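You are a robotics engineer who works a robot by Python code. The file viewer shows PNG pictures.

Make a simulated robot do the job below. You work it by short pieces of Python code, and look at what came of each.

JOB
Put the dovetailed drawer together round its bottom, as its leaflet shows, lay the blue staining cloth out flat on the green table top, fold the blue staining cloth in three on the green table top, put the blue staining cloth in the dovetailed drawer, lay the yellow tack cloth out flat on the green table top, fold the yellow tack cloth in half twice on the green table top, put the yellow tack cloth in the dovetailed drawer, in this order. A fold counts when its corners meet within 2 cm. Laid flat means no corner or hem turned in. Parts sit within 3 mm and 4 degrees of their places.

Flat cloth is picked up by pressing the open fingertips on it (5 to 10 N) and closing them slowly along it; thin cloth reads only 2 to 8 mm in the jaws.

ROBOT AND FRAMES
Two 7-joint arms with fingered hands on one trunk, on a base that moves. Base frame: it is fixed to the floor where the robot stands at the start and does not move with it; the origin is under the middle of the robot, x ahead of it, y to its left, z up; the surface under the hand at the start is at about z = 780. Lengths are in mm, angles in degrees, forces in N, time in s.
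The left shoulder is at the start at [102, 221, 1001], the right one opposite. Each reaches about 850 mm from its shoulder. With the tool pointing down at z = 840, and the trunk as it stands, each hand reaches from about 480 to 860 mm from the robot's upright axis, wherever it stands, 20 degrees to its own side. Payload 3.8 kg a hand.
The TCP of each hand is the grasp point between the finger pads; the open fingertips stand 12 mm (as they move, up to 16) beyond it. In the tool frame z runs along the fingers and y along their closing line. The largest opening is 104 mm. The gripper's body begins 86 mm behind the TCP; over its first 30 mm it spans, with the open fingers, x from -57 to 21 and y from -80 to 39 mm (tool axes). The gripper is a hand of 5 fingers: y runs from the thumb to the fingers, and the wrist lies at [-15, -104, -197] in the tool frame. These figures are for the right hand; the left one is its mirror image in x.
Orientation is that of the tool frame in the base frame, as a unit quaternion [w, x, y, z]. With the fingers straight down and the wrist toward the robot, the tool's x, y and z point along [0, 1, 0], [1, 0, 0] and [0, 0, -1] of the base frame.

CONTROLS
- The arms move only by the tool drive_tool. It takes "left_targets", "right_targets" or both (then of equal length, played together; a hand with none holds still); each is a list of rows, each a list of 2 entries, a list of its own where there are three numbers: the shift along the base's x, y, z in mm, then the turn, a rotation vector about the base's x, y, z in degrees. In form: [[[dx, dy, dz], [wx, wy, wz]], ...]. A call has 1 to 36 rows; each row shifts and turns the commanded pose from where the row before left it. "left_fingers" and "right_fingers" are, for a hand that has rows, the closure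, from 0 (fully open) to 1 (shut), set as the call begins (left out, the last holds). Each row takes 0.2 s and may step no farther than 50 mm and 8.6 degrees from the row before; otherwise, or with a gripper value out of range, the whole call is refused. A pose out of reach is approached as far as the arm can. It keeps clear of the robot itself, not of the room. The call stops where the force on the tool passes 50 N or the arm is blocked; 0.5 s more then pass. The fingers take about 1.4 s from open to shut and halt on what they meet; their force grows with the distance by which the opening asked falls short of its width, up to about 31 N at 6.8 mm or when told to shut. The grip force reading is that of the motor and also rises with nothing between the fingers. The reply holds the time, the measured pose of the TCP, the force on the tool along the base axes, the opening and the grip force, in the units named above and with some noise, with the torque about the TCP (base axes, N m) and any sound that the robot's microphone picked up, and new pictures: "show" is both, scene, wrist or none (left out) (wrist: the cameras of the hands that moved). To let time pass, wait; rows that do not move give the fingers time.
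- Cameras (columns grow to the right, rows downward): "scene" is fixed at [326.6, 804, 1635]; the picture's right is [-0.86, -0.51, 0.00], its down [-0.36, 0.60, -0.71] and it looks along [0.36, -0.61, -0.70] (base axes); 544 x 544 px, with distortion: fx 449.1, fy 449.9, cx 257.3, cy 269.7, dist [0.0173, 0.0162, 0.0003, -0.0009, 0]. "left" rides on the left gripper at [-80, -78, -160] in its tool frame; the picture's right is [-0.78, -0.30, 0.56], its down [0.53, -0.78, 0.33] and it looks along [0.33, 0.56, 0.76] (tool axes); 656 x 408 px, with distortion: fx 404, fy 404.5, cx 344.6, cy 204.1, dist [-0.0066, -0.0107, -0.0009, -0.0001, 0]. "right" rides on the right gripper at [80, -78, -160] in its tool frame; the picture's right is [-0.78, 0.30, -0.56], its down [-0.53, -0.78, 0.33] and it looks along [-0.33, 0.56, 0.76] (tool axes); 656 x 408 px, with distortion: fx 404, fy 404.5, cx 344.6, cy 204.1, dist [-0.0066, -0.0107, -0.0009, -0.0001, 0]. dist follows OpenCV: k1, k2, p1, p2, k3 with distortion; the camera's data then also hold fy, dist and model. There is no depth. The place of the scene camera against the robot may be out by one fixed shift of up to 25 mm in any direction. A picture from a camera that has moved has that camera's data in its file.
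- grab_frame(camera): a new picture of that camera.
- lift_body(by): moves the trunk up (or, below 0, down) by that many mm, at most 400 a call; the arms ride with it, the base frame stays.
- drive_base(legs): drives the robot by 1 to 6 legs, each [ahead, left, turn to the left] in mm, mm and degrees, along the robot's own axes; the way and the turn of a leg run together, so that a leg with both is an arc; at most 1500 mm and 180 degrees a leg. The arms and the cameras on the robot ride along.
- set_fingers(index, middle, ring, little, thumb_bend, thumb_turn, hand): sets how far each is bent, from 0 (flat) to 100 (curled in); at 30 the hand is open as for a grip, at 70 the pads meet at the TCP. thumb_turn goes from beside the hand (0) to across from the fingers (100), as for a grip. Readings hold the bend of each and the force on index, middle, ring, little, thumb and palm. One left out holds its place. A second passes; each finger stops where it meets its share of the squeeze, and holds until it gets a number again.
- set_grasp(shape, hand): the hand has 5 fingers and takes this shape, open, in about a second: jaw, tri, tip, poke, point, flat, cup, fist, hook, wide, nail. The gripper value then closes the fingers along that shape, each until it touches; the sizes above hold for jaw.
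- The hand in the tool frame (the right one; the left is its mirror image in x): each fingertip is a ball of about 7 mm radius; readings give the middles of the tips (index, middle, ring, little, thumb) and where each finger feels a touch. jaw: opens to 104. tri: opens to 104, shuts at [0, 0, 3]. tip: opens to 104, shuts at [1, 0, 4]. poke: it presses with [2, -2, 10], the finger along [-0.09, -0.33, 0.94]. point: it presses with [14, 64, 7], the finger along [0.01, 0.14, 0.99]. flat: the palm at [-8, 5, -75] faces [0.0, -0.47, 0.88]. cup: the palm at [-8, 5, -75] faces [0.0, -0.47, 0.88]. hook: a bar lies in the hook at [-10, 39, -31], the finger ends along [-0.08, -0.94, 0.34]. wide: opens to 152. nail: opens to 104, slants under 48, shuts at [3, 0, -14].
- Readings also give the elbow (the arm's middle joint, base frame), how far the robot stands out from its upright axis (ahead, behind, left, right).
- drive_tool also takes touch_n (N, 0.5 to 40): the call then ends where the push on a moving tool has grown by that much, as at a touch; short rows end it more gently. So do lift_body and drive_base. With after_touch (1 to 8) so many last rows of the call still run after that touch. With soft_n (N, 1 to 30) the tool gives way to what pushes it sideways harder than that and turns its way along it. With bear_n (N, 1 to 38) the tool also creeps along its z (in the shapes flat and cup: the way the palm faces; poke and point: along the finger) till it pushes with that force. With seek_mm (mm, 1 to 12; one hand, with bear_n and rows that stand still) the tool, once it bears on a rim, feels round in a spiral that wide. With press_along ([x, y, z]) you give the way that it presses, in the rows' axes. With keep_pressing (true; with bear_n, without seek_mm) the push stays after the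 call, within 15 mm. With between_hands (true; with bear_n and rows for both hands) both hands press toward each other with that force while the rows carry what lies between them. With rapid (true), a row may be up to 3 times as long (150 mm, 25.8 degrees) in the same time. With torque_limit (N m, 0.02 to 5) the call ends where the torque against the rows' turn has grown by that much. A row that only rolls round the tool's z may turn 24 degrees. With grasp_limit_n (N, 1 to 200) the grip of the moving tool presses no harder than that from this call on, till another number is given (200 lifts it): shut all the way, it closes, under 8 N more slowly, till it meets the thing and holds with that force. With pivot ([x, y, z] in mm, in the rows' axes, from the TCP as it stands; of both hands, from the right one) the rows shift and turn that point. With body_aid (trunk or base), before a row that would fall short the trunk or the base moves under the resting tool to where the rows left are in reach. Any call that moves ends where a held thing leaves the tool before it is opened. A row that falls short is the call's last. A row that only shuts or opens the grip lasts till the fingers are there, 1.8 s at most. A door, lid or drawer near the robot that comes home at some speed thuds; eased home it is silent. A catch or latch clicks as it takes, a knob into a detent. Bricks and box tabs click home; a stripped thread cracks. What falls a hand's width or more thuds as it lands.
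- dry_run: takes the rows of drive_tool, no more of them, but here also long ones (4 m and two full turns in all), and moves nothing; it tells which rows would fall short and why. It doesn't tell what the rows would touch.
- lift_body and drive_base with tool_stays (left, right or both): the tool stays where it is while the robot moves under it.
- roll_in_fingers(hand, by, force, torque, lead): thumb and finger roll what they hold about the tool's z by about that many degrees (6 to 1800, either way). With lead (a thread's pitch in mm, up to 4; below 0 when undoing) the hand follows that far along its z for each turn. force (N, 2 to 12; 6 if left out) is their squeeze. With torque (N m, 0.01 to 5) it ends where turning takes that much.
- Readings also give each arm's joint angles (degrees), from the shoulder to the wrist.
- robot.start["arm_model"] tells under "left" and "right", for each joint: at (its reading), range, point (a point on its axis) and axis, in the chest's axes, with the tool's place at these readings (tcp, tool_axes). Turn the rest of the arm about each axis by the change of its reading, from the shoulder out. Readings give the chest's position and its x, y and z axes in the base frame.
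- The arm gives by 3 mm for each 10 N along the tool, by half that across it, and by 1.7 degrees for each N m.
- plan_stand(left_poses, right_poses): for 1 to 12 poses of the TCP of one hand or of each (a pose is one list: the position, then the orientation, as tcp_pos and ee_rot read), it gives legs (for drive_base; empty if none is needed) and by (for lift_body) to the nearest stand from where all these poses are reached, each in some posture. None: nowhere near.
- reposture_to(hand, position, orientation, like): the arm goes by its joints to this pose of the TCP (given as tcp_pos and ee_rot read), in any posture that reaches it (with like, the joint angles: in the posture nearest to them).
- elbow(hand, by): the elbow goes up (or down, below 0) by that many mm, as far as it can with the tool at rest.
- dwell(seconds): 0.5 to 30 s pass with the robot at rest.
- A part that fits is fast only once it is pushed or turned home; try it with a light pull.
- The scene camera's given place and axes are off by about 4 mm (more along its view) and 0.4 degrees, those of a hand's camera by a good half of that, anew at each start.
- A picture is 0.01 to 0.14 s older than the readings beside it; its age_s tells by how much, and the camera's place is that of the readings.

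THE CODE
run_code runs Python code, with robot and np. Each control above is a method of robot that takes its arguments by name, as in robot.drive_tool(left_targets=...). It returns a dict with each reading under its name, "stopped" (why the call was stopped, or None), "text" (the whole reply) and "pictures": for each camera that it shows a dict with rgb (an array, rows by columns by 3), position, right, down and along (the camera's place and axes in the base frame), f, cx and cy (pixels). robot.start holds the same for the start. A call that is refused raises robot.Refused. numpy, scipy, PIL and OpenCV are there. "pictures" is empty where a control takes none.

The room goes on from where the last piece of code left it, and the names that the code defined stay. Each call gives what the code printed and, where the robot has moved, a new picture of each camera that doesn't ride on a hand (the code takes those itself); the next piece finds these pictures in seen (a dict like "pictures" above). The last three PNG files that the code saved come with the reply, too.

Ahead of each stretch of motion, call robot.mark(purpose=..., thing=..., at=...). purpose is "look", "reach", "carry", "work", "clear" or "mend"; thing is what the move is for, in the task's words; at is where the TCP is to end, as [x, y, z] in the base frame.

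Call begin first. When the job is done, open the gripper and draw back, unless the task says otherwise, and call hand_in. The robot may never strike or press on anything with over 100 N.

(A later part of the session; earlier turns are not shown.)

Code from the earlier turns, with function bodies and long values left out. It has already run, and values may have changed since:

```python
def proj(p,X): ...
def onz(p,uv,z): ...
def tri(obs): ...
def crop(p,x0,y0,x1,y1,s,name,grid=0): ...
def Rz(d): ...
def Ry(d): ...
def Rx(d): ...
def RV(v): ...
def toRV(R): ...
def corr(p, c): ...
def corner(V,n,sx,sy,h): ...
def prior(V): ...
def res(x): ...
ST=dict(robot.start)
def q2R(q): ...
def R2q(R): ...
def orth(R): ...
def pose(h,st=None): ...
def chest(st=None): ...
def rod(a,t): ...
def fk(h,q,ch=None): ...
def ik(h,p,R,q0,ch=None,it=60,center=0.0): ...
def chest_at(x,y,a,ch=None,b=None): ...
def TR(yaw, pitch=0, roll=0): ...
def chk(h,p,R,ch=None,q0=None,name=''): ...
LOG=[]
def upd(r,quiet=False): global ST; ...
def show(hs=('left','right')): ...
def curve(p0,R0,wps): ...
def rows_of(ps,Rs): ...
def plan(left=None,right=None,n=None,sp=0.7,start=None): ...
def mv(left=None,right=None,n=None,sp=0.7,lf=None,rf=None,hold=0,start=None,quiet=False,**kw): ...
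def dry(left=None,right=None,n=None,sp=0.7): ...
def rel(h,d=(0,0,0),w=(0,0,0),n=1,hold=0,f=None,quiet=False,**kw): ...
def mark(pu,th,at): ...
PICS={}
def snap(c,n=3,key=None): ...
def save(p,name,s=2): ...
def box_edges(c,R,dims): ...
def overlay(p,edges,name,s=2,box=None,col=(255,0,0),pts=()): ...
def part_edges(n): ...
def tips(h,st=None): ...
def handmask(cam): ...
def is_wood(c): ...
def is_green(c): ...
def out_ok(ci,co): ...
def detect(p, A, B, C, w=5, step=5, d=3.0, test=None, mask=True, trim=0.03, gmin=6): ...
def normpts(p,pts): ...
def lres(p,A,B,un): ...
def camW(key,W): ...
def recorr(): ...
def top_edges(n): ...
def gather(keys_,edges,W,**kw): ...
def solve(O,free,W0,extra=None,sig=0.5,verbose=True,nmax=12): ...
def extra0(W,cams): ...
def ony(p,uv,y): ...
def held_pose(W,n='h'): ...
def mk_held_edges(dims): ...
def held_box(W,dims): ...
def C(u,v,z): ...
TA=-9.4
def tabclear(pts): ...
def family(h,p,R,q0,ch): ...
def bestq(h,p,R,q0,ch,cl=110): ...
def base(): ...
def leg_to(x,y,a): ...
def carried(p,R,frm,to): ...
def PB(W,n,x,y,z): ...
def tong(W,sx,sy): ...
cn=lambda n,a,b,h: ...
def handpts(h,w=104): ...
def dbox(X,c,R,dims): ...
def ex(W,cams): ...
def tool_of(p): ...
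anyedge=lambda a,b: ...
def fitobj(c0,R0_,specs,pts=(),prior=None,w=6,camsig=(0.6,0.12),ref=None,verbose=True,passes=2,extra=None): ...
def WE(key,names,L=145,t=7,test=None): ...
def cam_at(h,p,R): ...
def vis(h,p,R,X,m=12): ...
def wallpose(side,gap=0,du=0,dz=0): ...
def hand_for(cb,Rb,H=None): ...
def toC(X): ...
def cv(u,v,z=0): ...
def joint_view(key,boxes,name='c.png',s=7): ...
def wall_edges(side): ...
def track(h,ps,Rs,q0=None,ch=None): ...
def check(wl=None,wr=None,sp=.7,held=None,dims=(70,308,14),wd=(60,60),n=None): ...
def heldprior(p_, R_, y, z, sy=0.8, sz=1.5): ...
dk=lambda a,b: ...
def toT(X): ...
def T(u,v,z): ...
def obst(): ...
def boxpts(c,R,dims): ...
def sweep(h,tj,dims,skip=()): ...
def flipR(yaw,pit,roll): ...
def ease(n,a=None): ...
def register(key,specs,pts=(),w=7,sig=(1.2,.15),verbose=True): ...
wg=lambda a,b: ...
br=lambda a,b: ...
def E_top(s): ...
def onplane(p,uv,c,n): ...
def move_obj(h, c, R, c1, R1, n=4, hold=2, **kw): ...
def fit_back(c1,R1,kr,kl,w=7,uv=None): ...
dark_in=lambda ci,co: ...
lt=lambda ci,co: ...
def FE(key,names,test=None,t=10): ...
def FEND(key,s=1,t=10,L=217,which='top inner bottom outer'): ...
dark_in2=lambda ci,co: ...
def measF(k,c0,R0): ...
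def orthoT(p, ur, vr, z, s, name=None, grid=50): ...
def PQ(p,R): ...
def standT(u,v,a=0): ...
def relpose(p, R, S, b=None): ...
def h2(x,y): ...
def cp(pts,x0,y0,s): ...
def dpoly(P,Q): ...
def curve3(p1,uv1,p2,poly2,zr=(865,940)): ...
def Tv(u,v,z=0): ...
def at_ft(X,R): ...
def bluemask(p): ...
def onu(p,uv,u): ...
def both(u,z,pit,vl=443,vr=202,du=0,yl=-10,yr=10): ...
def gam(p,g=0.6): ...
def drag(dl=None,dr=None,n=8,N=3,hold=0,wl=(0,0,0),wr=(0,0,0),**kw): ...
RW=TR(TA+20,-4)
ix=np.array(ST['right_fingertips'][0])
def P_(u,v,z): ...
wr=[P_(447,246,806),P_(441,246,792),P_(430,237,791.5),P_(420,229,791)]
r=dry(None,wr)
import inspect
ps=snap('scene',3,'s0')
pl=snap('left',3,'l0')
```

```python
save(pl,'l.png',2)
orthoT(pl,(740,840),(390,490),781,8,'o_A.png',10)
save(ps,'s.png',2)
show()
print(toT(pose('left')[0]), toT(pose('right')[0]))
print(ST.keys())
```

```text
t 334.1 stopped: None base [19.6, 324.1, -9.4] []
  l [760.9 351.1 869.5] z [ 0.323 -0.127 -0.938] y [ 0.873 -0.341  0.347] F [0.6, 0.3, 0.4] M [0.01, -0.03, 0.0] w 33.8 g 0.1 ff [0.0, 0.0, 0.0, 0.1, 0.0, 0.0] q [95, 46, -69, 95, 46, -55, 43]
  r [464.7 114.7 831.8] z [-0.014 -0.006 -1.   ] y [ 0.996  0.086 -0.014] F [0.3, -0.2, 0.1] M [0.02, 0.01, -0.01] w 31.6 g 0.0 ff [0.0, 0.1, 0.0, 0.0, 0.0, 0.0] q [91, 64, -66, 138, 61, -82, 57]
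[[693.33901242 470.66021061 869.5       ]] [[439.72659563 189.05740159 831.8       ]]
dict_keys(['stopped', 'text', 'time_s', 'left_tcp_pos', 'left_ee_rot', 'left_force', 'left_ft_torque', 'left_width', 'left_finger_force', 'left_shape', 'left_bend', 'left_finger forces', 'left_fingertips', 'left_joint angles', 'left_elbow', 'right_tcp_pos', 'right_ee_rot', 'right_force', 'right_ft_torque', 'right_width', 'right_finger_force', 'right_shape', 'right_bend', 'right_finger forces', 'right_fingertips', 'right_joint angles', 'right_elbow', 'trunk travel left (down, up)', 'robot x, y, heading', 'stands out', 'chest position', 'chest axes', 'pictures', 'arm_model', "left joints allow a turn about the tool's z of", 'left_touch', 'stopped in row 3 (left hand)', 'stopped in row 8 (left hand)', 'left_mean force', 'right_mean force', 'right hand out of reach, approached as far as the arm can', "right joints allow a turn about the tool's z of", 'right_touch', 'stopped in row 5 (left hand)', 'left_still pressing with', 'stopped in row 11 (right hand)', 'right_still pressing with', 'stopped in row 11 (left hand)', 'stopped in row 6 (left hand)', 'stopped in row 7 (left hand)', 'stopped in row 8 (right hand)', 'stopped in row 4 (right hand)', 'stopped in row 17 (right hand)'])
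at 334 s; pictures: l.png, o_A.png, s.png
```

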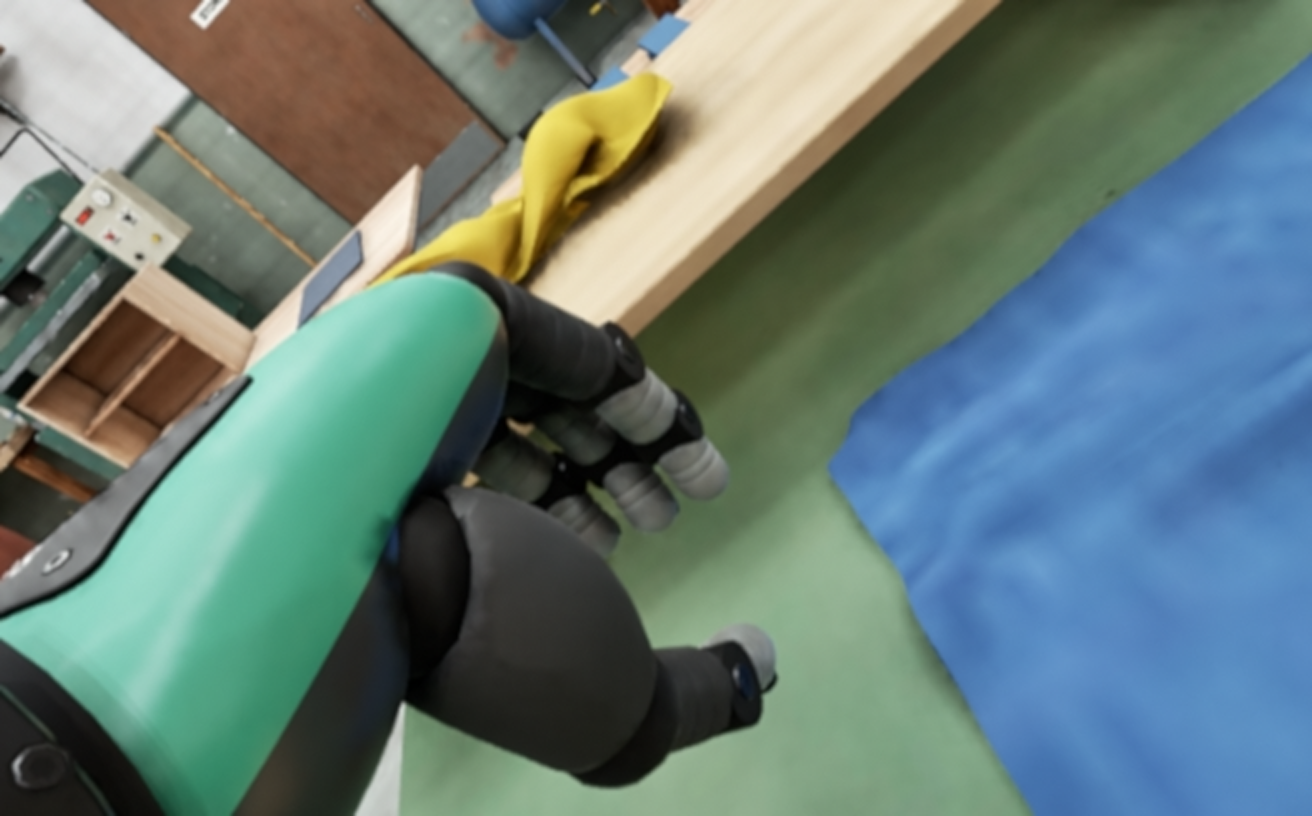

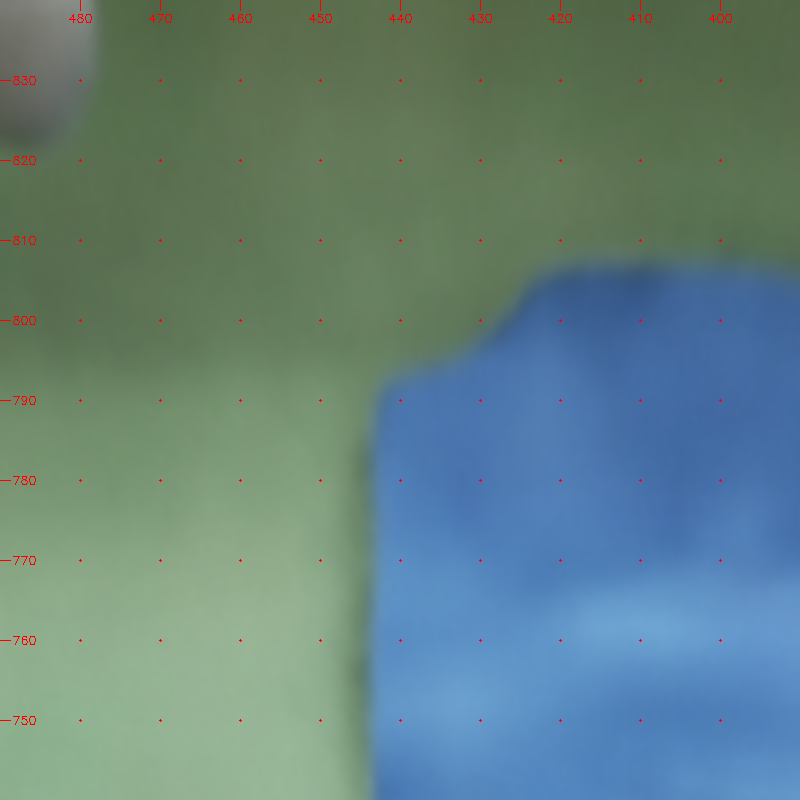

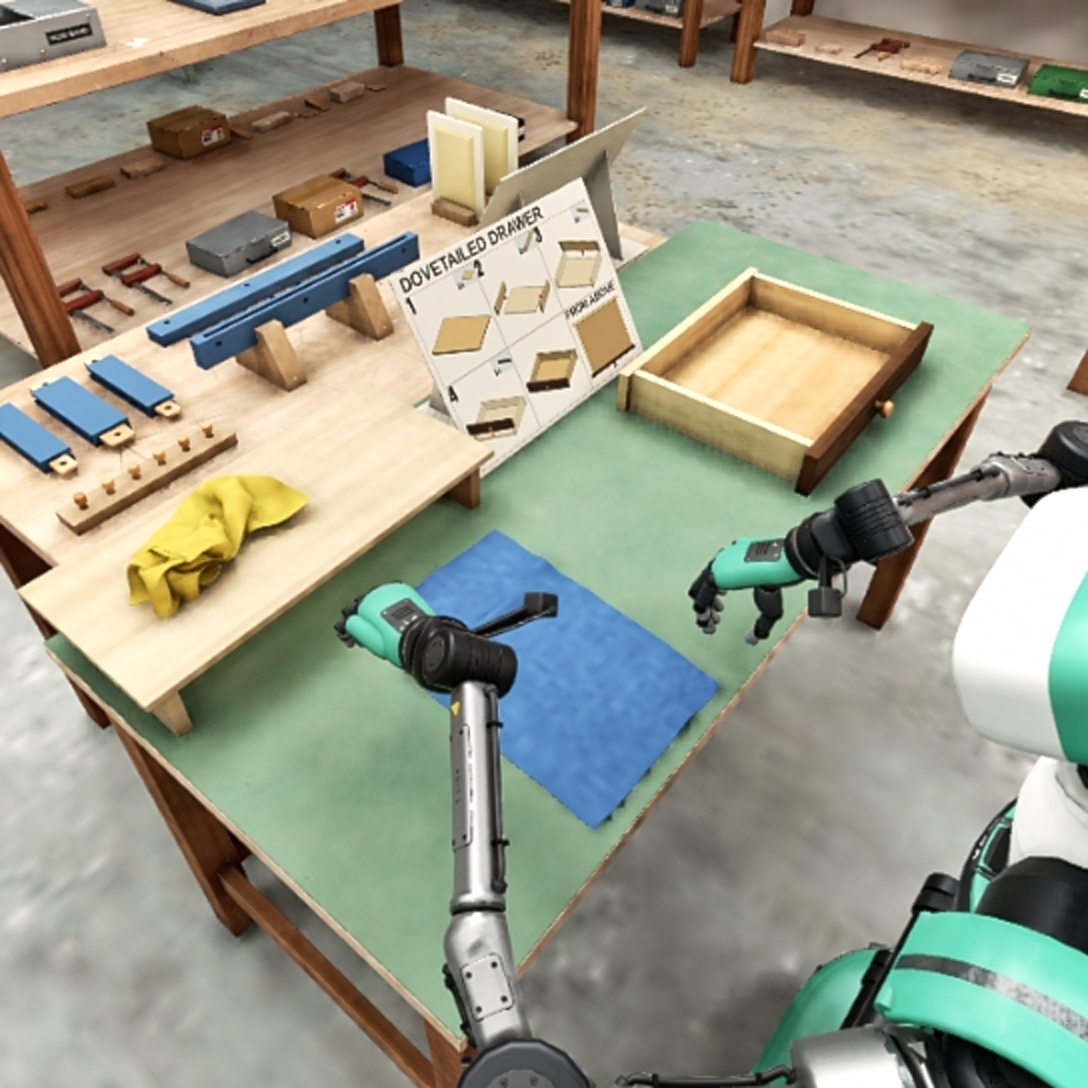

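```python
for i,e in enumerate(LOG[-62:]):
    s='%3d t%.0f '%(i+len(LOG)-62,e['time_s'])
    for h in ('left','right'):
        if h+'_tcp_pos' in e:
            p=toT(np.array(e[h+'_tcp_pos']))[0]
            F=np.array(e.get(h+'_mean force',e[h+'_force']),float)
            Ft=Rz(-TA)@F
            s+='| %s (%.0f,%.0f,%.0f) F(%.1f,%.1f,%.1f) w%.0f g%.0f '%(h[0],*p,*Ft,e[h+'_width'],e[h+'_finger_force'])
    print(s)
```

```text
79 t190 | l (562,-47,930) F(-0.2,0.1,-0.1) w87 g0 | r (704,-410,912) F(-0.1,-0.6,-3.0) w11 g31 
 80 t193 | l (562,-47,930) F(-0.0,0.7,0.1) w87 g0 | r (700,-347,911) F(-0.2,-0.1,0.1) w28 g0 
 81 t195 | l (562,-48,931) F(-0.1,0.0,-0.0) w87 g0 | r (699,-350,911) F(0.3,-0.1,0.1) w12 g31 
 82 t196 | l (562,-47,931) F(-0.2,0.0,0.2) w87 g0 | r (701,-348,922) F(0.2,0.1,-3.6) w12 g30 
 83 t200 | l (562,-47,931) F(-0.1,-0.3,0.1) w87 g0 | r (514,-349,917) F(-0.1,-0.1,-4.1) w11 g31 
 84 t201 | l (562,-47,931) F(-0.1,0.2,-0.5) w87 g0 | r (516,-353,916) F(0.5,-0.1,-3.9) w11 g31 
 85 t202 | l (562,-46,930) F(-0.2,0.2,-0.7) w87 g0 | r (514,-352,915) F(-0.0,-0.4,-3.4) w11 g31 
 86 t204 | l (562,-46,930) F(0.2,0.4,-0.3) w87 g0 | r (515,-353,897) F(0.6,-2.7,-3.6) w11 g31 
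 87 t206 | l (562,-46,930) F(0.0,-0.8,0.6) w87 g0 | r (515,-354,890) F(0.4,0.4,-3.0) w12 g31 
 88 t210 | l (562,-46,930) F(0.9,1.0,0.4) w87 g0 | r (515,-353,841) F(-0.4,0.7,-1.2) w12 g32 
 89 t211 | l (562,-46,930) F(0.2,0.0,0.1) w87 g0 | r (515,-352,841) F(0.2,-0.2,0.2) w29 g0 
 90 t215 | l (806,-218,1006) F(0.6,-1.5,0.0) w46 g0 | r (814,-478,1005) F(-0.4,0.2,-0.1) w45 g0 
 91 t219 | l (875,417,1007) F(-0.2,-0.4,0.7) w46 g0 | r (876,156,1005) F(-0.9,-0.1,-0.1) w45 g0 
 92 t220 | l (874,416,1007) F(-1.2,0.1,0.6) w46 g0 | r (898,231,920) F(0.6,0.6,0.7) w39 g0 
 93 t222 | l (874,416,1006) F(-0.1,-0.1,-0.7) w46 g0 | r (903,256,888) F(-0.1,0.4,0.5) w39 g0 
 94 t224 | l (874,416,1006) F(-0.1,0.0,0.1) w46 g0 | r (900,256,888) F(0.1,-0.0,-0.0) w0 g30 
 95 t226 | l (874,416,1006) F(0.4,-0.0,-0.1) w46 g0 | r (873,206,910) F(-0.2,0.1,-0.1) w0 g31 
 96 t229 | l (861,334,888) F(0.1,0.2,-0.2) w31 g0 | r (873,206,911) F(-0.2,0.6,-0.4) w0 g31 
 97 t230 | l (862,332,883) F(0.9,0.2,7.2) w33 g0 | r (872,205,909) F(0.1,-0.5,-0.0) w0 g31 
 98 t232 | l (862,334,883) F(0.4,-0.1,6.2) w0 g7 | r (872,205,909) F(0.2,-0.1,0.2) w0 g31 
 99 t233 | l (861,333,883) F(0.8,-0.3,5.9) w0 g31 | r (872,205,909) F(0.1,0.2,0.2) w0 g31 
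100 t235 | l (861,339,903) F(0.0,-0.1,0.2) w0 g31 | r (873,206,910) F(0.6,0.1,-0.4) w0 g31 
101 t243 | l (862,340,903) F(-0.3,-0.0,-0.2) w0 g0 | r (873,206,910) F(0.3,-0.0,-0.1) w0 g31 
102 t246 | l (858,336,882) F(-0.1,0.5,0.5) w1 g0 | r (873,206,911) F(1.0,-0.3,-0.7) w0 g14 
103 t247 | l (824,339,904) F(0.2,0.5,0.3) w1 g0 | r (873,206,911) F(0.8,-0.3,0.6) w0 g14 
104 t253 | l (825,339,904) F(0.2,0.1,0.0) w9 g0 | r (873,206,911) F(0.0,-0.0,-0.1) w0 g14 
105 t254 | l (825,339,904) F(0.2,0.0,0.2) w0 g0 | r (873,206,911) F(0.2,-0.0,-0.1) w0 g14 
106 t256 | l (825,339,904) F(0.1,0.2,-0.1) w83 g0 | r (873,206,911) F(0.0,-0.0,-0.1) w0 g14 
107 t257 | l (825,339,904) F(0.1,0.3,-0.0) w59 g0 | r (873,206,911) F(-0.1,0.2,0.1) w0 g14 
108 t258 | l (856,336,878) F(1.3,-0.4,0.6) w59 g0 | r (873,206,911) F(0.4,0.3,0.9) w0 g14 
109 t259 | l (855,335,872) F(-0.5,0.6,3.8) w59 g0 | r (873,206,911) F(0.0,-0.3,0.3) w0 g14 
110 t261 | l (824,336,871) F(0.9,-0.1,2.4) w60 g0 | r (873,206,911) F(0.5,-0.3,0.7) w0 g14 
111 t262 | l (824,336,871) F(0.6,-0.0,2.8) w14 g0 | r (873,206,911) F(-0.2,-0.0,0.2) w0 g14 
112 t264 | l (818,335,876) F(-0.0,-0.2,1.6) w0 g10 | r (873,206,911) F(0.1,0.6,-0.2) w0 g14 
113 t267 | l (771,376,1040) F(-0.7,0.0,-0.1) w0 g10 | r (769,161,1039) F(-0.0,-0.1,0.1) w0 g14 
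114 t270 | l (781,437,1215) F(-0.1,-9.1,-0.0) w0 g10 | r (781,184,1216) F(-0.1,9.4,0.1) w0 g14 
115 t274 | l (790,441,1156) F(1.1,-4.4,-0.7) w0 g10 | r (788,195,1156) F(0.4,3.8,-0.4) w0 g14 
116 t279 | l (786,441,1154) F(0.1,-4.0,0.1) w0 g10 | r (787,194,1155) F(0.1,4.7,0.0) w0 g14 
117 t288 | l (605,443,936) F(-1.2,-2.3,0.2) w0 g10 | r (625,202,936) F(0.4,1.8,0.0) w0 g14 
118 t291 | l (443,441,821) F(0.7,-2.1,0.3) w0 g10 | r (479,202,822) F(-0.7,3.4,0.4) w0 g14 
119 t293 | l (397,432,813) F(-0.3,-2.3,0.1) w0 g10 | r (469,206,813) F(-1.0,2.4,0.9) w0 g14 
120 t294 | l (397,433,813) F(0.3,-0.8,0.1) w0 g10 | r (471,206,813) F(0.0,1.0,-0.2) w29 g0 
121 t296 | l (397,433,813) F(-0.6,-1.1,0.2) w0 g10 | r (469,139,864) F(-0.3,0.4,-0.1) w29 g0 
122 t297 | l (397,433,813) F(-0.2,0.1,-0.0) w30 g0 | r (469,139,864) F(-0.2,-0.1,0.2) w29 g0 
123 t302 | l (691,415,846) F(-0.1,0.4,-0.3) w30 g0 | r (690,179,829) F(-0.6,0.2,0.6) w22 g0 
124 t303 | l (684,368,796) F(0.1,0.6,0.0) w61 g0 | r (690,179,829) F(0.3,0.5,-0.6) w22 g0 
125 t304 | l (685,367,793) F(0.8,0.3,8.6) w61 g0 | r (689,178,831) F(0.2,-0.1,0.1) w22 g0 
126 t306 | l (685,368,793) F(0.3,-0.0,7.5) w26 g0 | r (689,178,831) F(0.1,0.1,-0.1) w22 g0 
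127 t309 | l (683,368,793) F(-1.5,-0.3,7.8) w0 g10 | r (689,178,831) F(0.1,0.0,-0.1) w22 g0 
128 t310 | l (685,368,828) F(-0.5,-0.0,0.1) w0 g10 | r (690,178,831) F(0.2,0.0,0.0) w22 g0 
129 t313 | l (648,376,801) F(0.3,-0.4,2.5) w0 g10 | r (685,191,834) F(0.1,0.3,-0.5) w22 g0 
130 t314 | l (648,376,801) F(0.5,-0.1,-0.1) w29 g0 | r (685,191,834) F(0.1,-0.9,0.4) w22 g0 
131 t316 | l (640,436,847) F(0.1,0.2,1.1) w30 g0 | r (685,191,834) F(0.1,-0.2,-0.3) w22 g0 
132 t318 | l (679,389,810) F(-0.0,0.3,0.7) w5 g0 | r (727,224,804) F(-0.3,-0.2,0.2) w5 g0 
133 t320 | l (678,389,798) F(-0.2,0.4,1.9) w6 g0 | r (727,225,798) F(-0.2,-0.0,2.1) w5 g0 
134 t323 | l (761,413,799) F(-0.1,-0.9,4.1) w5 g0 | r (766,224,800) F(-0.3,0.5,2.5) w5 g0 
135 t324 | l (802,434,799) F(-0.6,-0.4,4.1) w6 g0 | r (790,221,798) F(-0.5,0.8,3.1) w5 g0 
136 t327 | l (694,470,869) F(-0.5,-0.7,0.0) w34 g0 | r (692,189,868) F(-0.5,0.7,0.7) w32 g0 
137 t329 | l (693,471,870) F(0.4,-0.3,-0.4) w34 g0 | r (451,206,821) F(-0.3,-0.2,0.1) w32 g0 
138 t331 | l (693,471,870) F(0.1,-0.1,-0.5) w34 g0 | r (401,214,797) F(-0.1,-0.1,0.2) w32 g0 
139 t332 | l (693,471,869) F(0.5,0.1,-0.0) w34 g0 | r (402,216,794) F(1.0,-0.6,4.9) w32 g0 
140 t334 | l (693,471,870) F(0.1,0.3,0.1) w34 g0 | r (440,189,832) F(0.2,-0.1,0.2) w32 g0
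at 334 s; pictures: none, as the robot has not moved
```

```python
def rigid(uv,piv,phi,dt):
    c,s=np.cos(np.radians(phi)),np.sin(np.radians(phi))
    d=np.array(uv,float)-piv
    return np.array(piv)+np.array([c*d[0]-s*d[1],s*d[0]+c*d[1]])+dt
PV=np.array([425,467.])
L0=(660,405); R0=(560,255)
wl=[(T(*L0,800),TR(TA,0))]; wr=[(T(*R0,800),TR(TA+5,0))]
for k in (0.25,0.5,0.75,1):
    wl.append((T(*rigid(L0,PV,35*k,np.array([0,66])*k),793),TR(TA+35*k,0)))
    wr.append((T(*rigid(R0,PV,35*k,np.array([0,66])*k),793),TR(TA+5+35*k,0)))
check(wl,wr,wd=(90,90))
dry(wl,wr)
for nm,p in dict(A=(805,445),h1=(790,445),h2=(805,423),tip=(784.5,431),B=(790,198),C=(417,226),D=(425,467)).items(): print(nm,rigid(p,PV,35,np.array([0,66])).round())
orthoT(ps,(640,860),(600,760),780,4,'o_edge.png',20)
```

```text
left rows 13 maxerr 0 min margin 30 elbow clear 175 end q [ 94.  48. -71.  88.  45. -85.  71.] [400. 688. 953.]
right rows 13 maxerr 0 min margin 6 elbow clear 166 end q [ 99.   1. -73.  55.  64. -61.  12.] [374.  63. 956.]
hand-hand [234, 215, 182, 144, 118, 103, 98, 101, 100, 100, 100, 100, 100, 100]
13 rows; every row is in reach
left fingertips at the last pose, as now bent (base frame): [[768.0, 507.0, 788.0], [761.0, 522.0, 788.0], [754.0, 537.0, 793.0], [749.0, 551.0, 805.0], [723.0, 492.0, 789.0]]
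right fingertips at the last pose, as now bent (base frame): [[736.0, 341.0, 790.0], [744.0, 326.0, 790.0], [753.0, 312.0, 794.0], [762.0, 300.0, 806.0], [699.0, 312.0, 791.0]]
A [749. 733.]
h1 [737. 724.]
h2 [762. 715.]
tip [740. 710.]
B [878. 522.]
C [557. 331.]
D [425. 533.]
at 334 s; pictures: scene, o_edge.png
```

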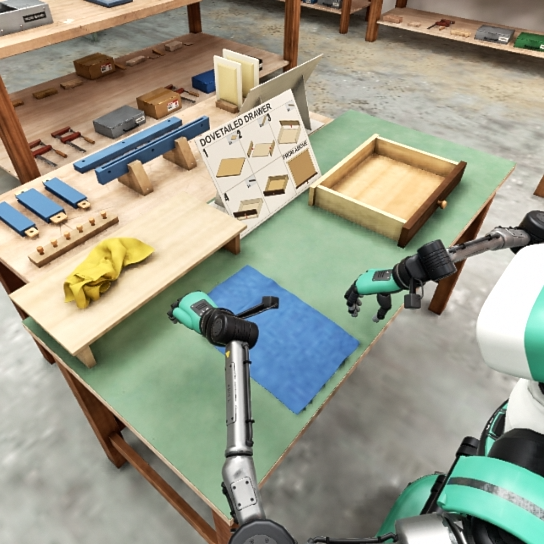

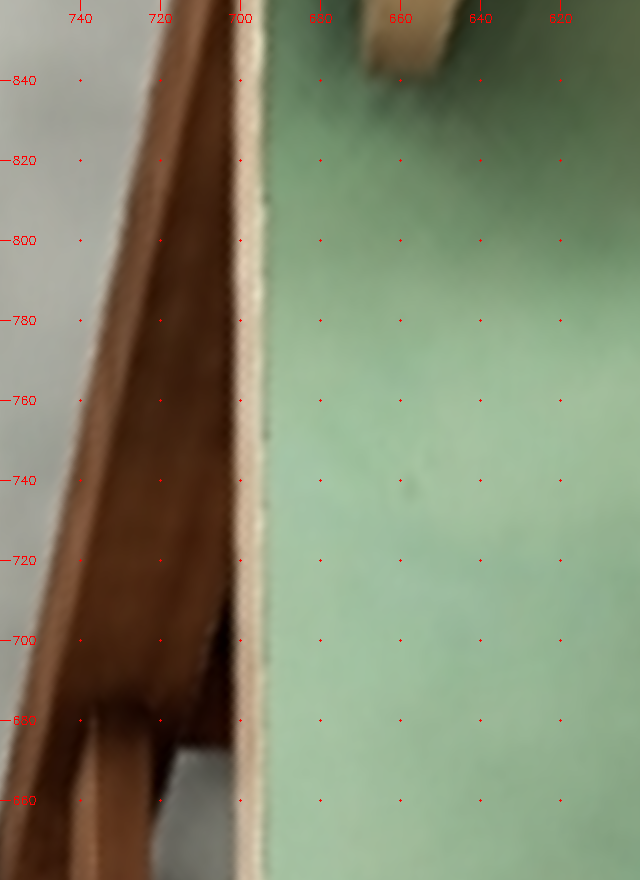

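```python
mark('reach','blue staining cloth',T(*L0,794))
mv(left=[(T(668,418,820),TR(TA-3,4)),(T(*L0,796),TR(TA,-1))],right=[(T(545,245,822),TR(TA+6,0)),(T(*R0,796),TR(TA+5,-1))],lf=0.12,rf=0.12,n=7)
def slide(piv,phi,dt,n,N=5,hands=('left','right'),hold=0,**kw):
    e=ease(n) if len(ease(n))==n+1 else np.r_[0,ease(n)]
    a={}
    for h in hands:
        p0=toT(pose(h)[0])[0][:2]
        P=[rigid(p0,np.array(piv,float),phi*k,np.array(dt,float)*k) for k in e]
        a[h+'_targets']=[[Tv(*(P[i+1]-P[i])).tolist(),[0,0,float(phi*(e[i+1]-e[i]))]] for i in range(n)]+[[[0,0,0],[0,0,0]]]*hold
    r=robot.drive_tool(bear_n=N,press_along=[0,0,-1],**a,**kw); upd(r); show(hands); return r
print(ease(6))
drag((0,0),(0,0),n=3,N=5)
print(ST['left_finger forces'],ST['right_finger forces'])
```

```text
t 336.6 stopped: None base [19.6, 324.1, -9.4] []
  l [717.3 292.3 794.7] z [-0.018  0.009 -1.   ] y [ 0.986 -0.165 -0.019] F [-0.6, -0.1, -0.6] M [-0.02, 0.01, -0.02] w 91.8 g 0.0 ff [0.0, 0.1, 0.0, 0.0, 0.1, 0.0] q [96, 28, -73, 83, 49, -77, 53]
  r [594.3 161.5 797.5] z [-0.015  0.005 -1.   ] y [ 0.997 -0.078 -0.016] F [-0.5, 0.6, -0.2] M [0.0, 0.0, 0.01] w 92.9 g 0.2 ff [0.0, 0.0, 0.0, 0.1, 0.0, 0.0] q [93, 38, -73, 108, 48, -83, 61]
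[0.         0.09731544 0.29865772 0.5        0.70134228 0.90268456 1.        ]
t 337.5 stopped: None base [19.6, 324.1, -9.4] []
  l [717.6 291.9 792.1] z [-0.009  0.008 -1.   ] y [ 0.986 -0.165 -0.01 ] F [-0.3, 0.6, 3.7] M [0.02, -0.24, 0.01] w 91.3 g 0.1 ff [0.1, 0.0, 0.0, 0.0, 0.0, 0.0] q [96, 28, -73, 83, 48, -77, 53]
  r [595.4 160.6 792.9] z [-0.014  0.003 -1.   ] y [ 0.997 -0.075 -0.014] F [0.0, -0.1, 2.7] M [-0.07, -0.12, -0.02] w 92.8 g 0.1 ff [0.1, 0.1, 0.0, 0.1, 0.0, 0.0] q [92, 38, -73, 108, 48, -83, 62]
[0.1, 0.0, 0.0, 0.0, 0.0, 0.0] [0.1, 0.1, 0.0, 0.1, 0.0, 0.0]
at 337 s; pictures: scene
```

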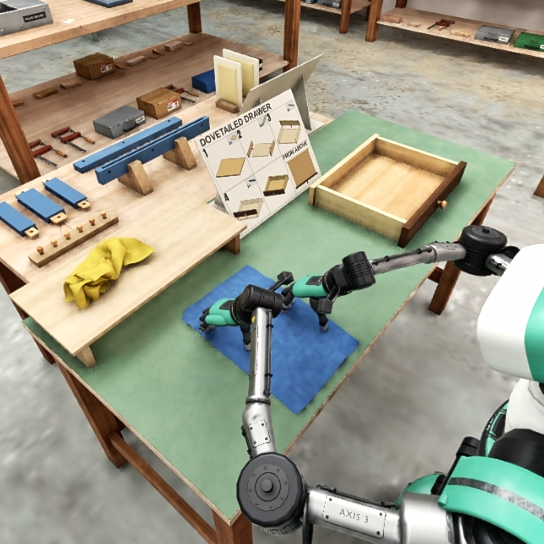

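```python
def slide(piv,phi,dt,n,N=5,hands=('left','right'),hold=0,pit=0,**kw):
    e=ease(n); a={}
    for h in hands:
        p0=toT(pose(h)[0])[0][:2]; R=pose(h)[1]
        P=[rigid(p0,np.array(piv,float),phi*k,np.array(dt,float)*k) for k in e]
        rows=[[Tv(*(P[i+1]-P[i])).tolist(),[0,0,float(phi*(e[i+1]-e[i]))]] for i in range(n)]+[[[0,0,0],[0,0,0]]]*hold
        if pit: rows=[[[0,0,0],(-pit*R[:,0]).tolist()]]+rows
        a[h+'_targets']=rows
    r=robot.drive_tool(bear_n=N,press_along=[0,0,-1],**a,**kw); upd(r); show(hands); return r
mark('work','blue staining cloth',T(653,616,793))
slide(PV,35,(0,66),14,N=5,pit=2.0)
ps=snap('scene',3,'s1'); pl=snap('left',3,'l1')
orthoT(ps,(380,940),(200,780),781,1.6,'o_scene.png',50)
save(pl,'l.png',2)
```

```text
t 341.3 stopped: None base [19.6, 324.1, -9.4] []
  l [744.5 501.9 792.6] z [ 0.013  0.009 -1.   ] y [0.901 0.434 0.015] F [0.5, -1.5, 4.3] M [-0.07, 0.04, 0.0] w 87.6 g 0.7 ff [0.0, 0.0, 0.1, 0.1, 0.0, 0.0] q [90, 47, -66, 88, 41, -87, 70]
  r [717.4 324.9 791.7] z [ 0.011  0.012 -1.   ] y [0.864 0.504 0.016] F [0.3, 0.0, 4.4] M [-0.09, 0.15, -0.01] w 92.5 g 0.0 ff [0.1, 0.0, 0.1, 0.1, 0.0, 0.0] q [97, 2, -71, 56, 62, -62, 13]
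t 341.3 stopped: None base [19.6, 324.1, -9.4] []
  l [744.5 501.9 792.6] z [ 0.013  0.009 -1.   ] y [0.901 0.434 0.015] F [0.5, -1.5, 4.3] M [-0.07, 0.04, 0.0] w 87.6 g 0.7 ff [0.0, 0.0, 0.1, 0.1, 0.0, 0.0] q [90, 47, -66, 88, 41, -87, 70]
  r [717.4 324.9 791.7] z [ 0.011  0.012 -1.   ] y [0.864 0.504 0.016] F [0.3, 0.0, 4.4] M [-0.09, 0.15, -0.01] w 92.5 g 0.0 ff [0.1, 0.0, 0.1, 0.1, 0.0, 0.0] q [97, 2, -71, 56, 62, -62, 13]
at 341 s; pictures: scene, o_scene.png, l.png
```

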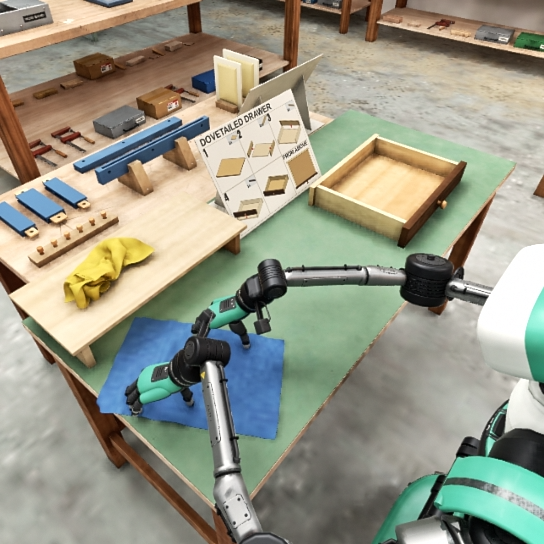

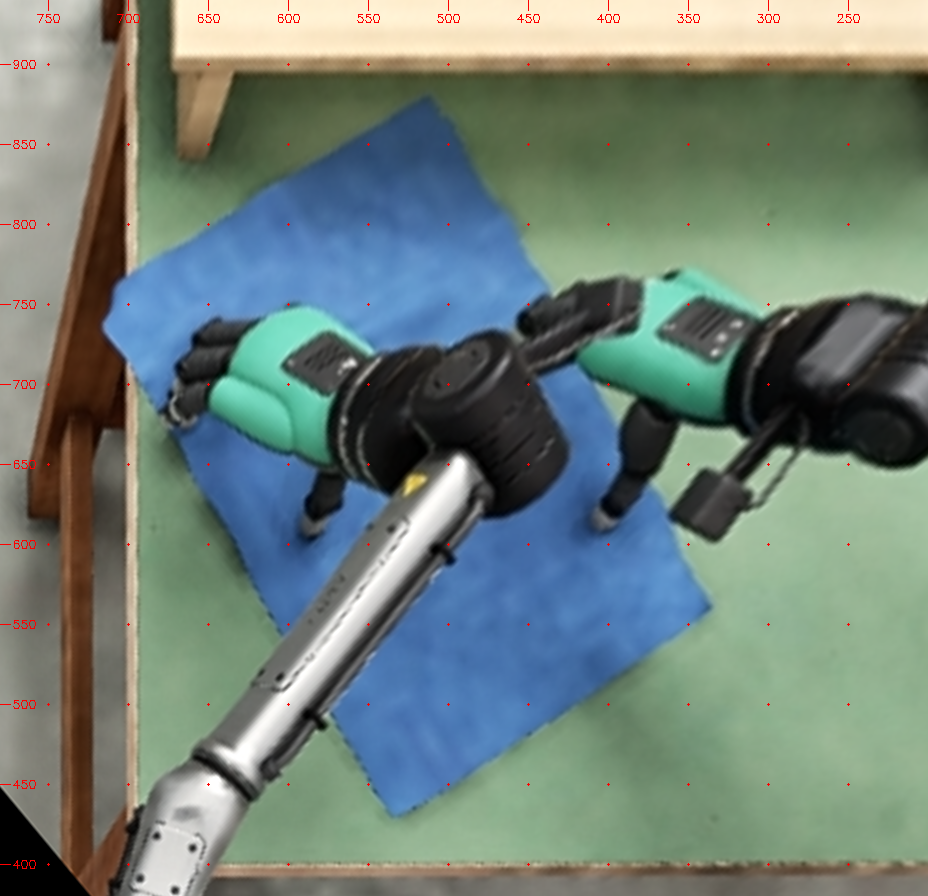

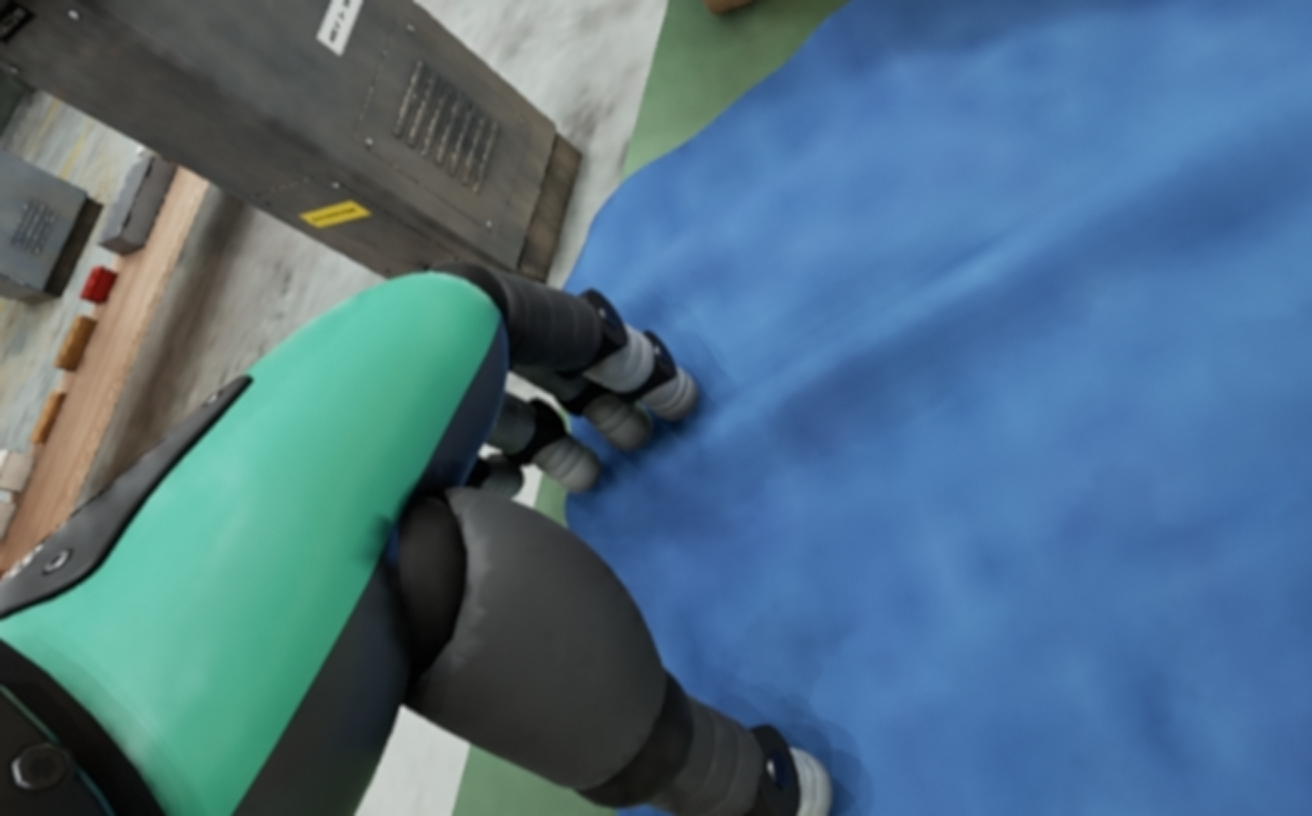

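```python
ps=snap('scene',8,'s1')
uv=proj(ps,T(745,705,780)); print(uv)
uv=np.ravel(uv)
crop(ps,int(uv[0])-30,int(uv[1])-30,int(uv[0])+30,int(uv[1])+30,14,'c.png')
orthoT(pl,(680,820),(620,760),782,5,'o_A.png',10)
```

```text
[[102.23422224 405.64825402]]
at 341 s; pictures: c.png, o_A.png
```

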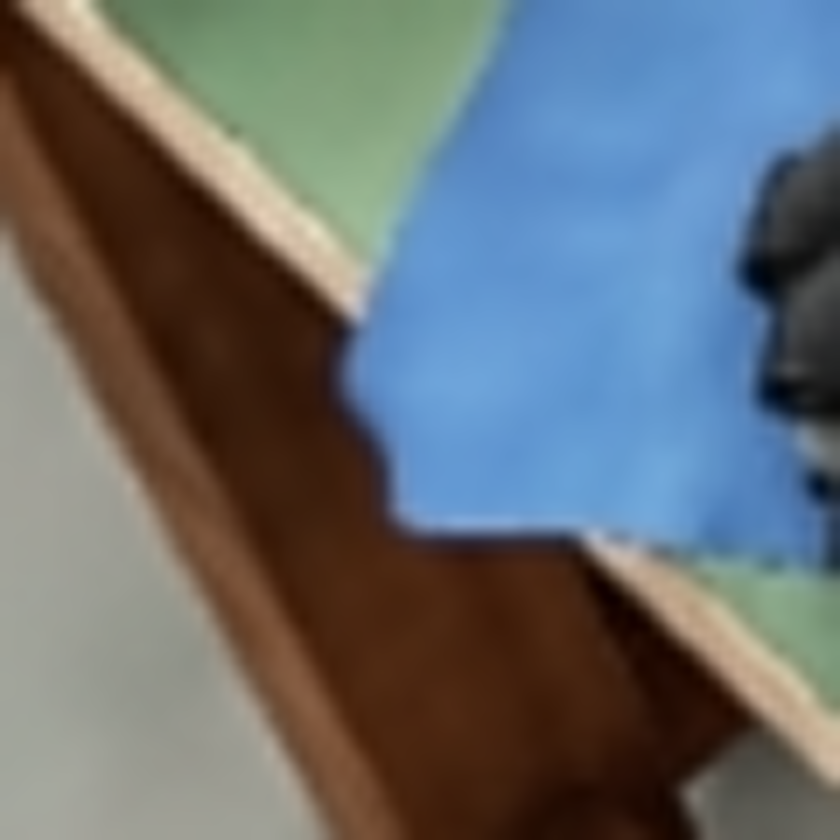

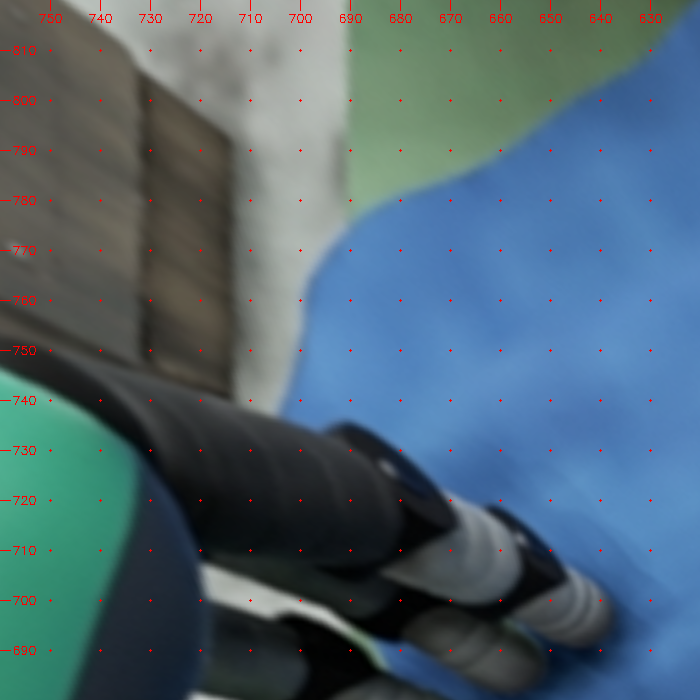

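```python
mark('work','blue staining cloth',T(653,630,793))
slide(PV,0,(0,14),3,N=5)
ps=snap('scene',8,'s2'); pl=snap('left',3,'l2')
uv=np.ravel(proj(ps,T(745,712,780)))
crop(ps,int(uv[0])-30,int(uv[1])-30,int(uv[0])+30,int(uv[1])+30,14,'c.png')
orthoT(pl,(680,820),(620,760),782,5,'o_A.png',10)
```

```text
t 342.3 stopped: None base [19.6, 324.1, -9.4] []
  l [745.7 516.  791.8] z [ 0.013  0.009 -1.   ] y [0.901 0.434 0.015] F [0.1, -1.6, 4.8] M [0.0, 0.05, 0.02] w 87.5 g 0.2 ff [0.0, 0.0, 0.0, 0.0, 0.0, 0.0] q [90, 49, -66, 88, 42, -86, 69]
  r [719.7 337.1 791.3] z [ 0.01  0.01 -1.  ] y [0.862 0.506 0.014] F [0.5, -1.0, 4.1] M [-0.15, 0.15, 0.07] w 92.5 g 0.0 ff [0.0, 0.0, 0.0, 0.0, 0.0, 0.0] q [97, -1, -71, 53, 61, -61, 13]
t 342.3 stopped: None base [19.6, 324.1, -9.4] []
  l [745.7 516.  791.8] z [ 0.013  0.009 -1.   ] y [0.901 0.434 0.015] F [0.1, -1.6, 4.8] M [0.0, 0.05, 0.02] w 87.5 g 0.2 ff [0.0, 0.0, 0.0, 0.0, 0.0, 0.0] q [90, 49, -66, 88, 42, -86, 69]
  r [719.7 337.1 791.3] z [ 0.01  0.01 -1.  ] y [0.862 0.506 0.014] F [0.5, -1.0, 4.1] M [-0.15, 0.15, 0.07] w 92.5 g 0.0 ff [0.0, 0.0, 0.0, 0.0, 0.0, 0.0] q [97, -1, -71, 53, 61, -61, 13]
at 342 s; pictures: scene, c.png, o_A.png
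```

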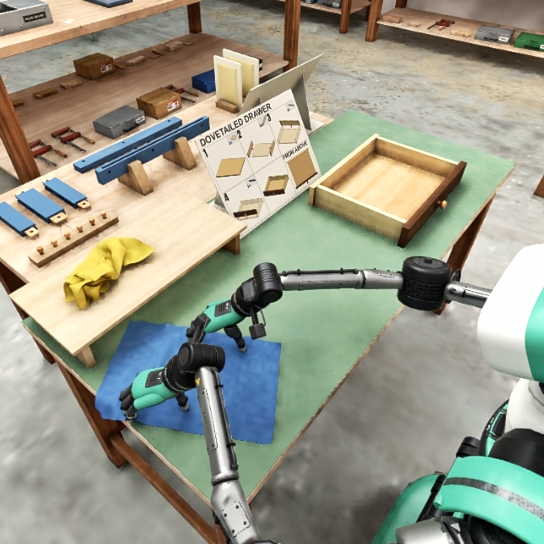

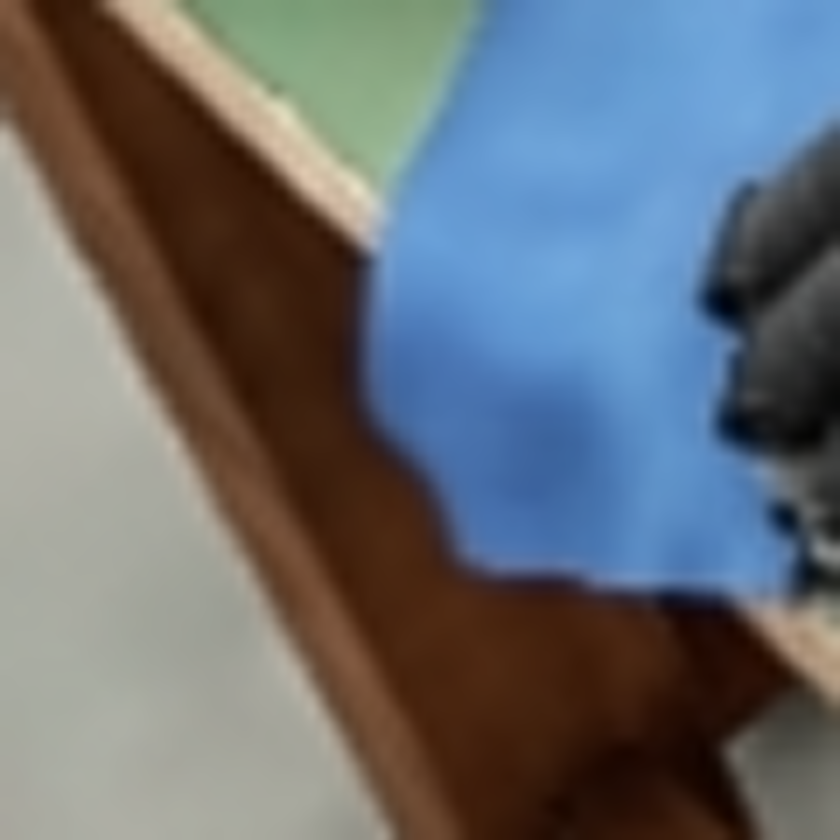

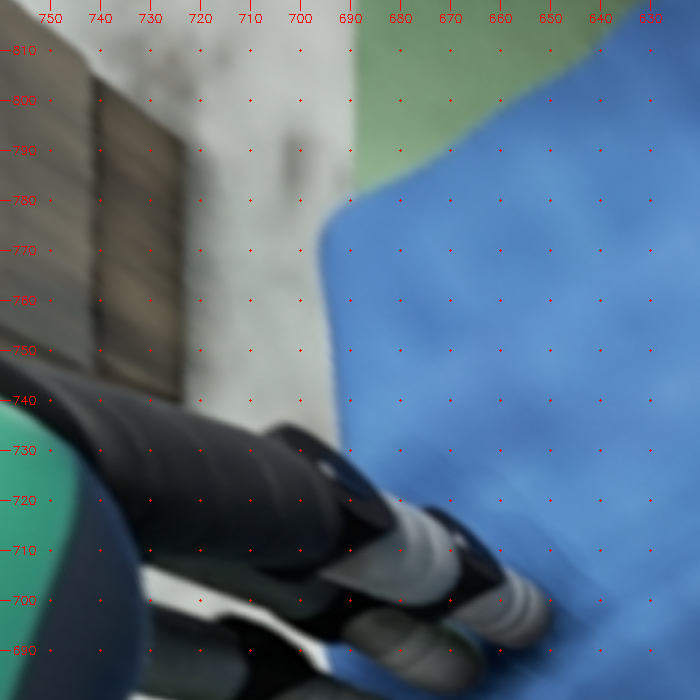

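```python
mark('work','blue staining cloth',T(653,580,793))
slide(PV,0,(0,-50),10,N=5)
ps=snap('scene',8,'s3'); pl=snap('left',3,'l3')
uv=np.ravel(proj(ps,T(745,675,780)))
crop(ps,int(uv[0])-30,int(uv[1])-30,int(uv[0])+30,int(uv[1])+30,14,'c.png')
orthoT(pl,(680,820),(600,740),782,5,'o_A.png',10)
```

```text
t 345.0 stopped: None base [19.7, 324.1, -9.4] []
  l [738.5 467.2 792.6] z [ 0.011  0.01  -1.   ] y [0.901 0.434 0.014] F [-0.2, 1.6, 6.4] M [-0.04, 0.15, -0.03] w 87.3 g 1.0 ff [0.0, 0.1, 0.0, 0.0, 0.0, 0.0] q [90, 43, -66, 88, 39, -90, 73]
  r [711.9 290.8 793.1] z [ 0.011  0.012 -1.   ] y [0.864 0.504 0.016] F [0.4, 2.4, 4.4] M [-0.08, 0.18, -0.03] w 86.3 g 2.0 ff [0.1, 0.0, 0.1, 0.0, 0.0, 0.0] q [95, 8, -69, 63, 62, -63, 12]
t 345.0 stopped: None base [19.7, 324.1, -9.4] []
  l [738.5 467.2 792.6] z [ 0.011  0.01  -1.   ] y [0.901 0.434 0.014] F [-0.2, 1.6, 6.4] M [-0.04, 0.15, -0.03] w 87.3 g 1.0 ff [0.0, 0.1, 0.0, 0.0, 0.0, 0.0] q [90, 43, -66, 88, 39, -90, 73]
  r [711.9 290.8 793.1] z [ 0.011  0.012 -1.   ] y [0.864 0.504 0.016] F [0.4, 2.4, 4.4] M [-0.08, 0.18, -0.03] w 86.3 g 2.0 ff [0.1, 0.0, 0.1, 0.0, 0.0, 0.0] q [95, 8, -69, 63, 62, -63, 12]
at 345 s; pictures: scene, c.png, o_A.png
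```

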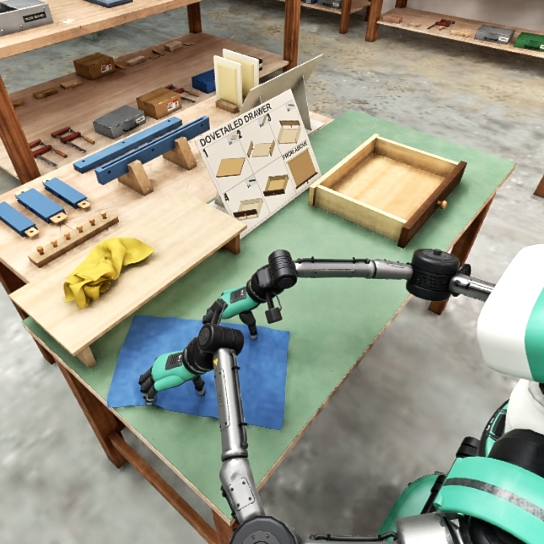

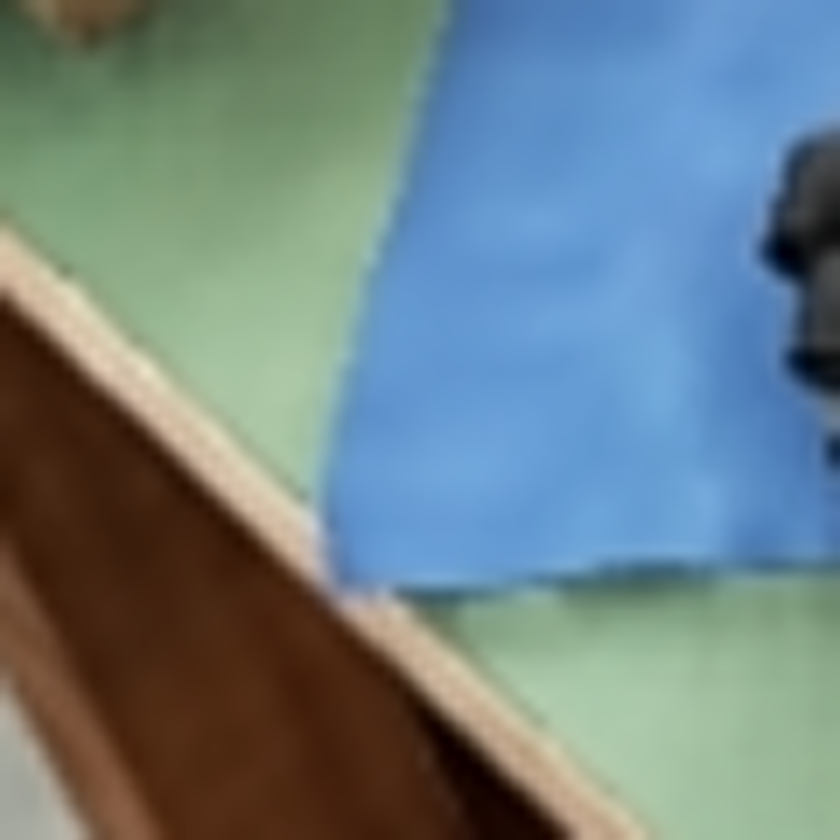

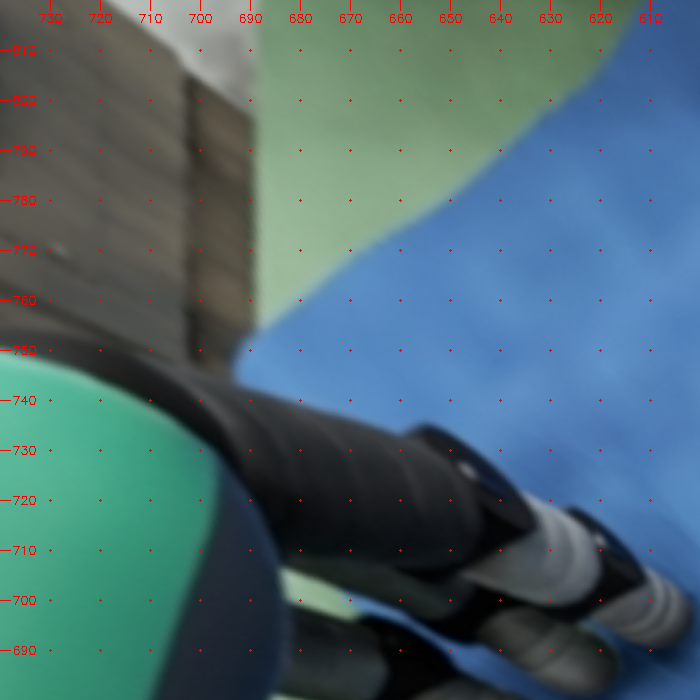

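```python
import cv2
def clothmask(p,col):
    a=p['rgb'].astype(float)
    r,g,b=a[...,0],a[...,1],a[...,2]
    if col=='blue': return (b-r>45)&(b-g>18)
    return (r-b>70)&(g-b>60)&(abs(r-g)<55)
orthoT(ps,(380,940),(200,780),782,1.8,'o_scene.png',20)
```

```text
at 345 s; pictures: o_scene.png
```

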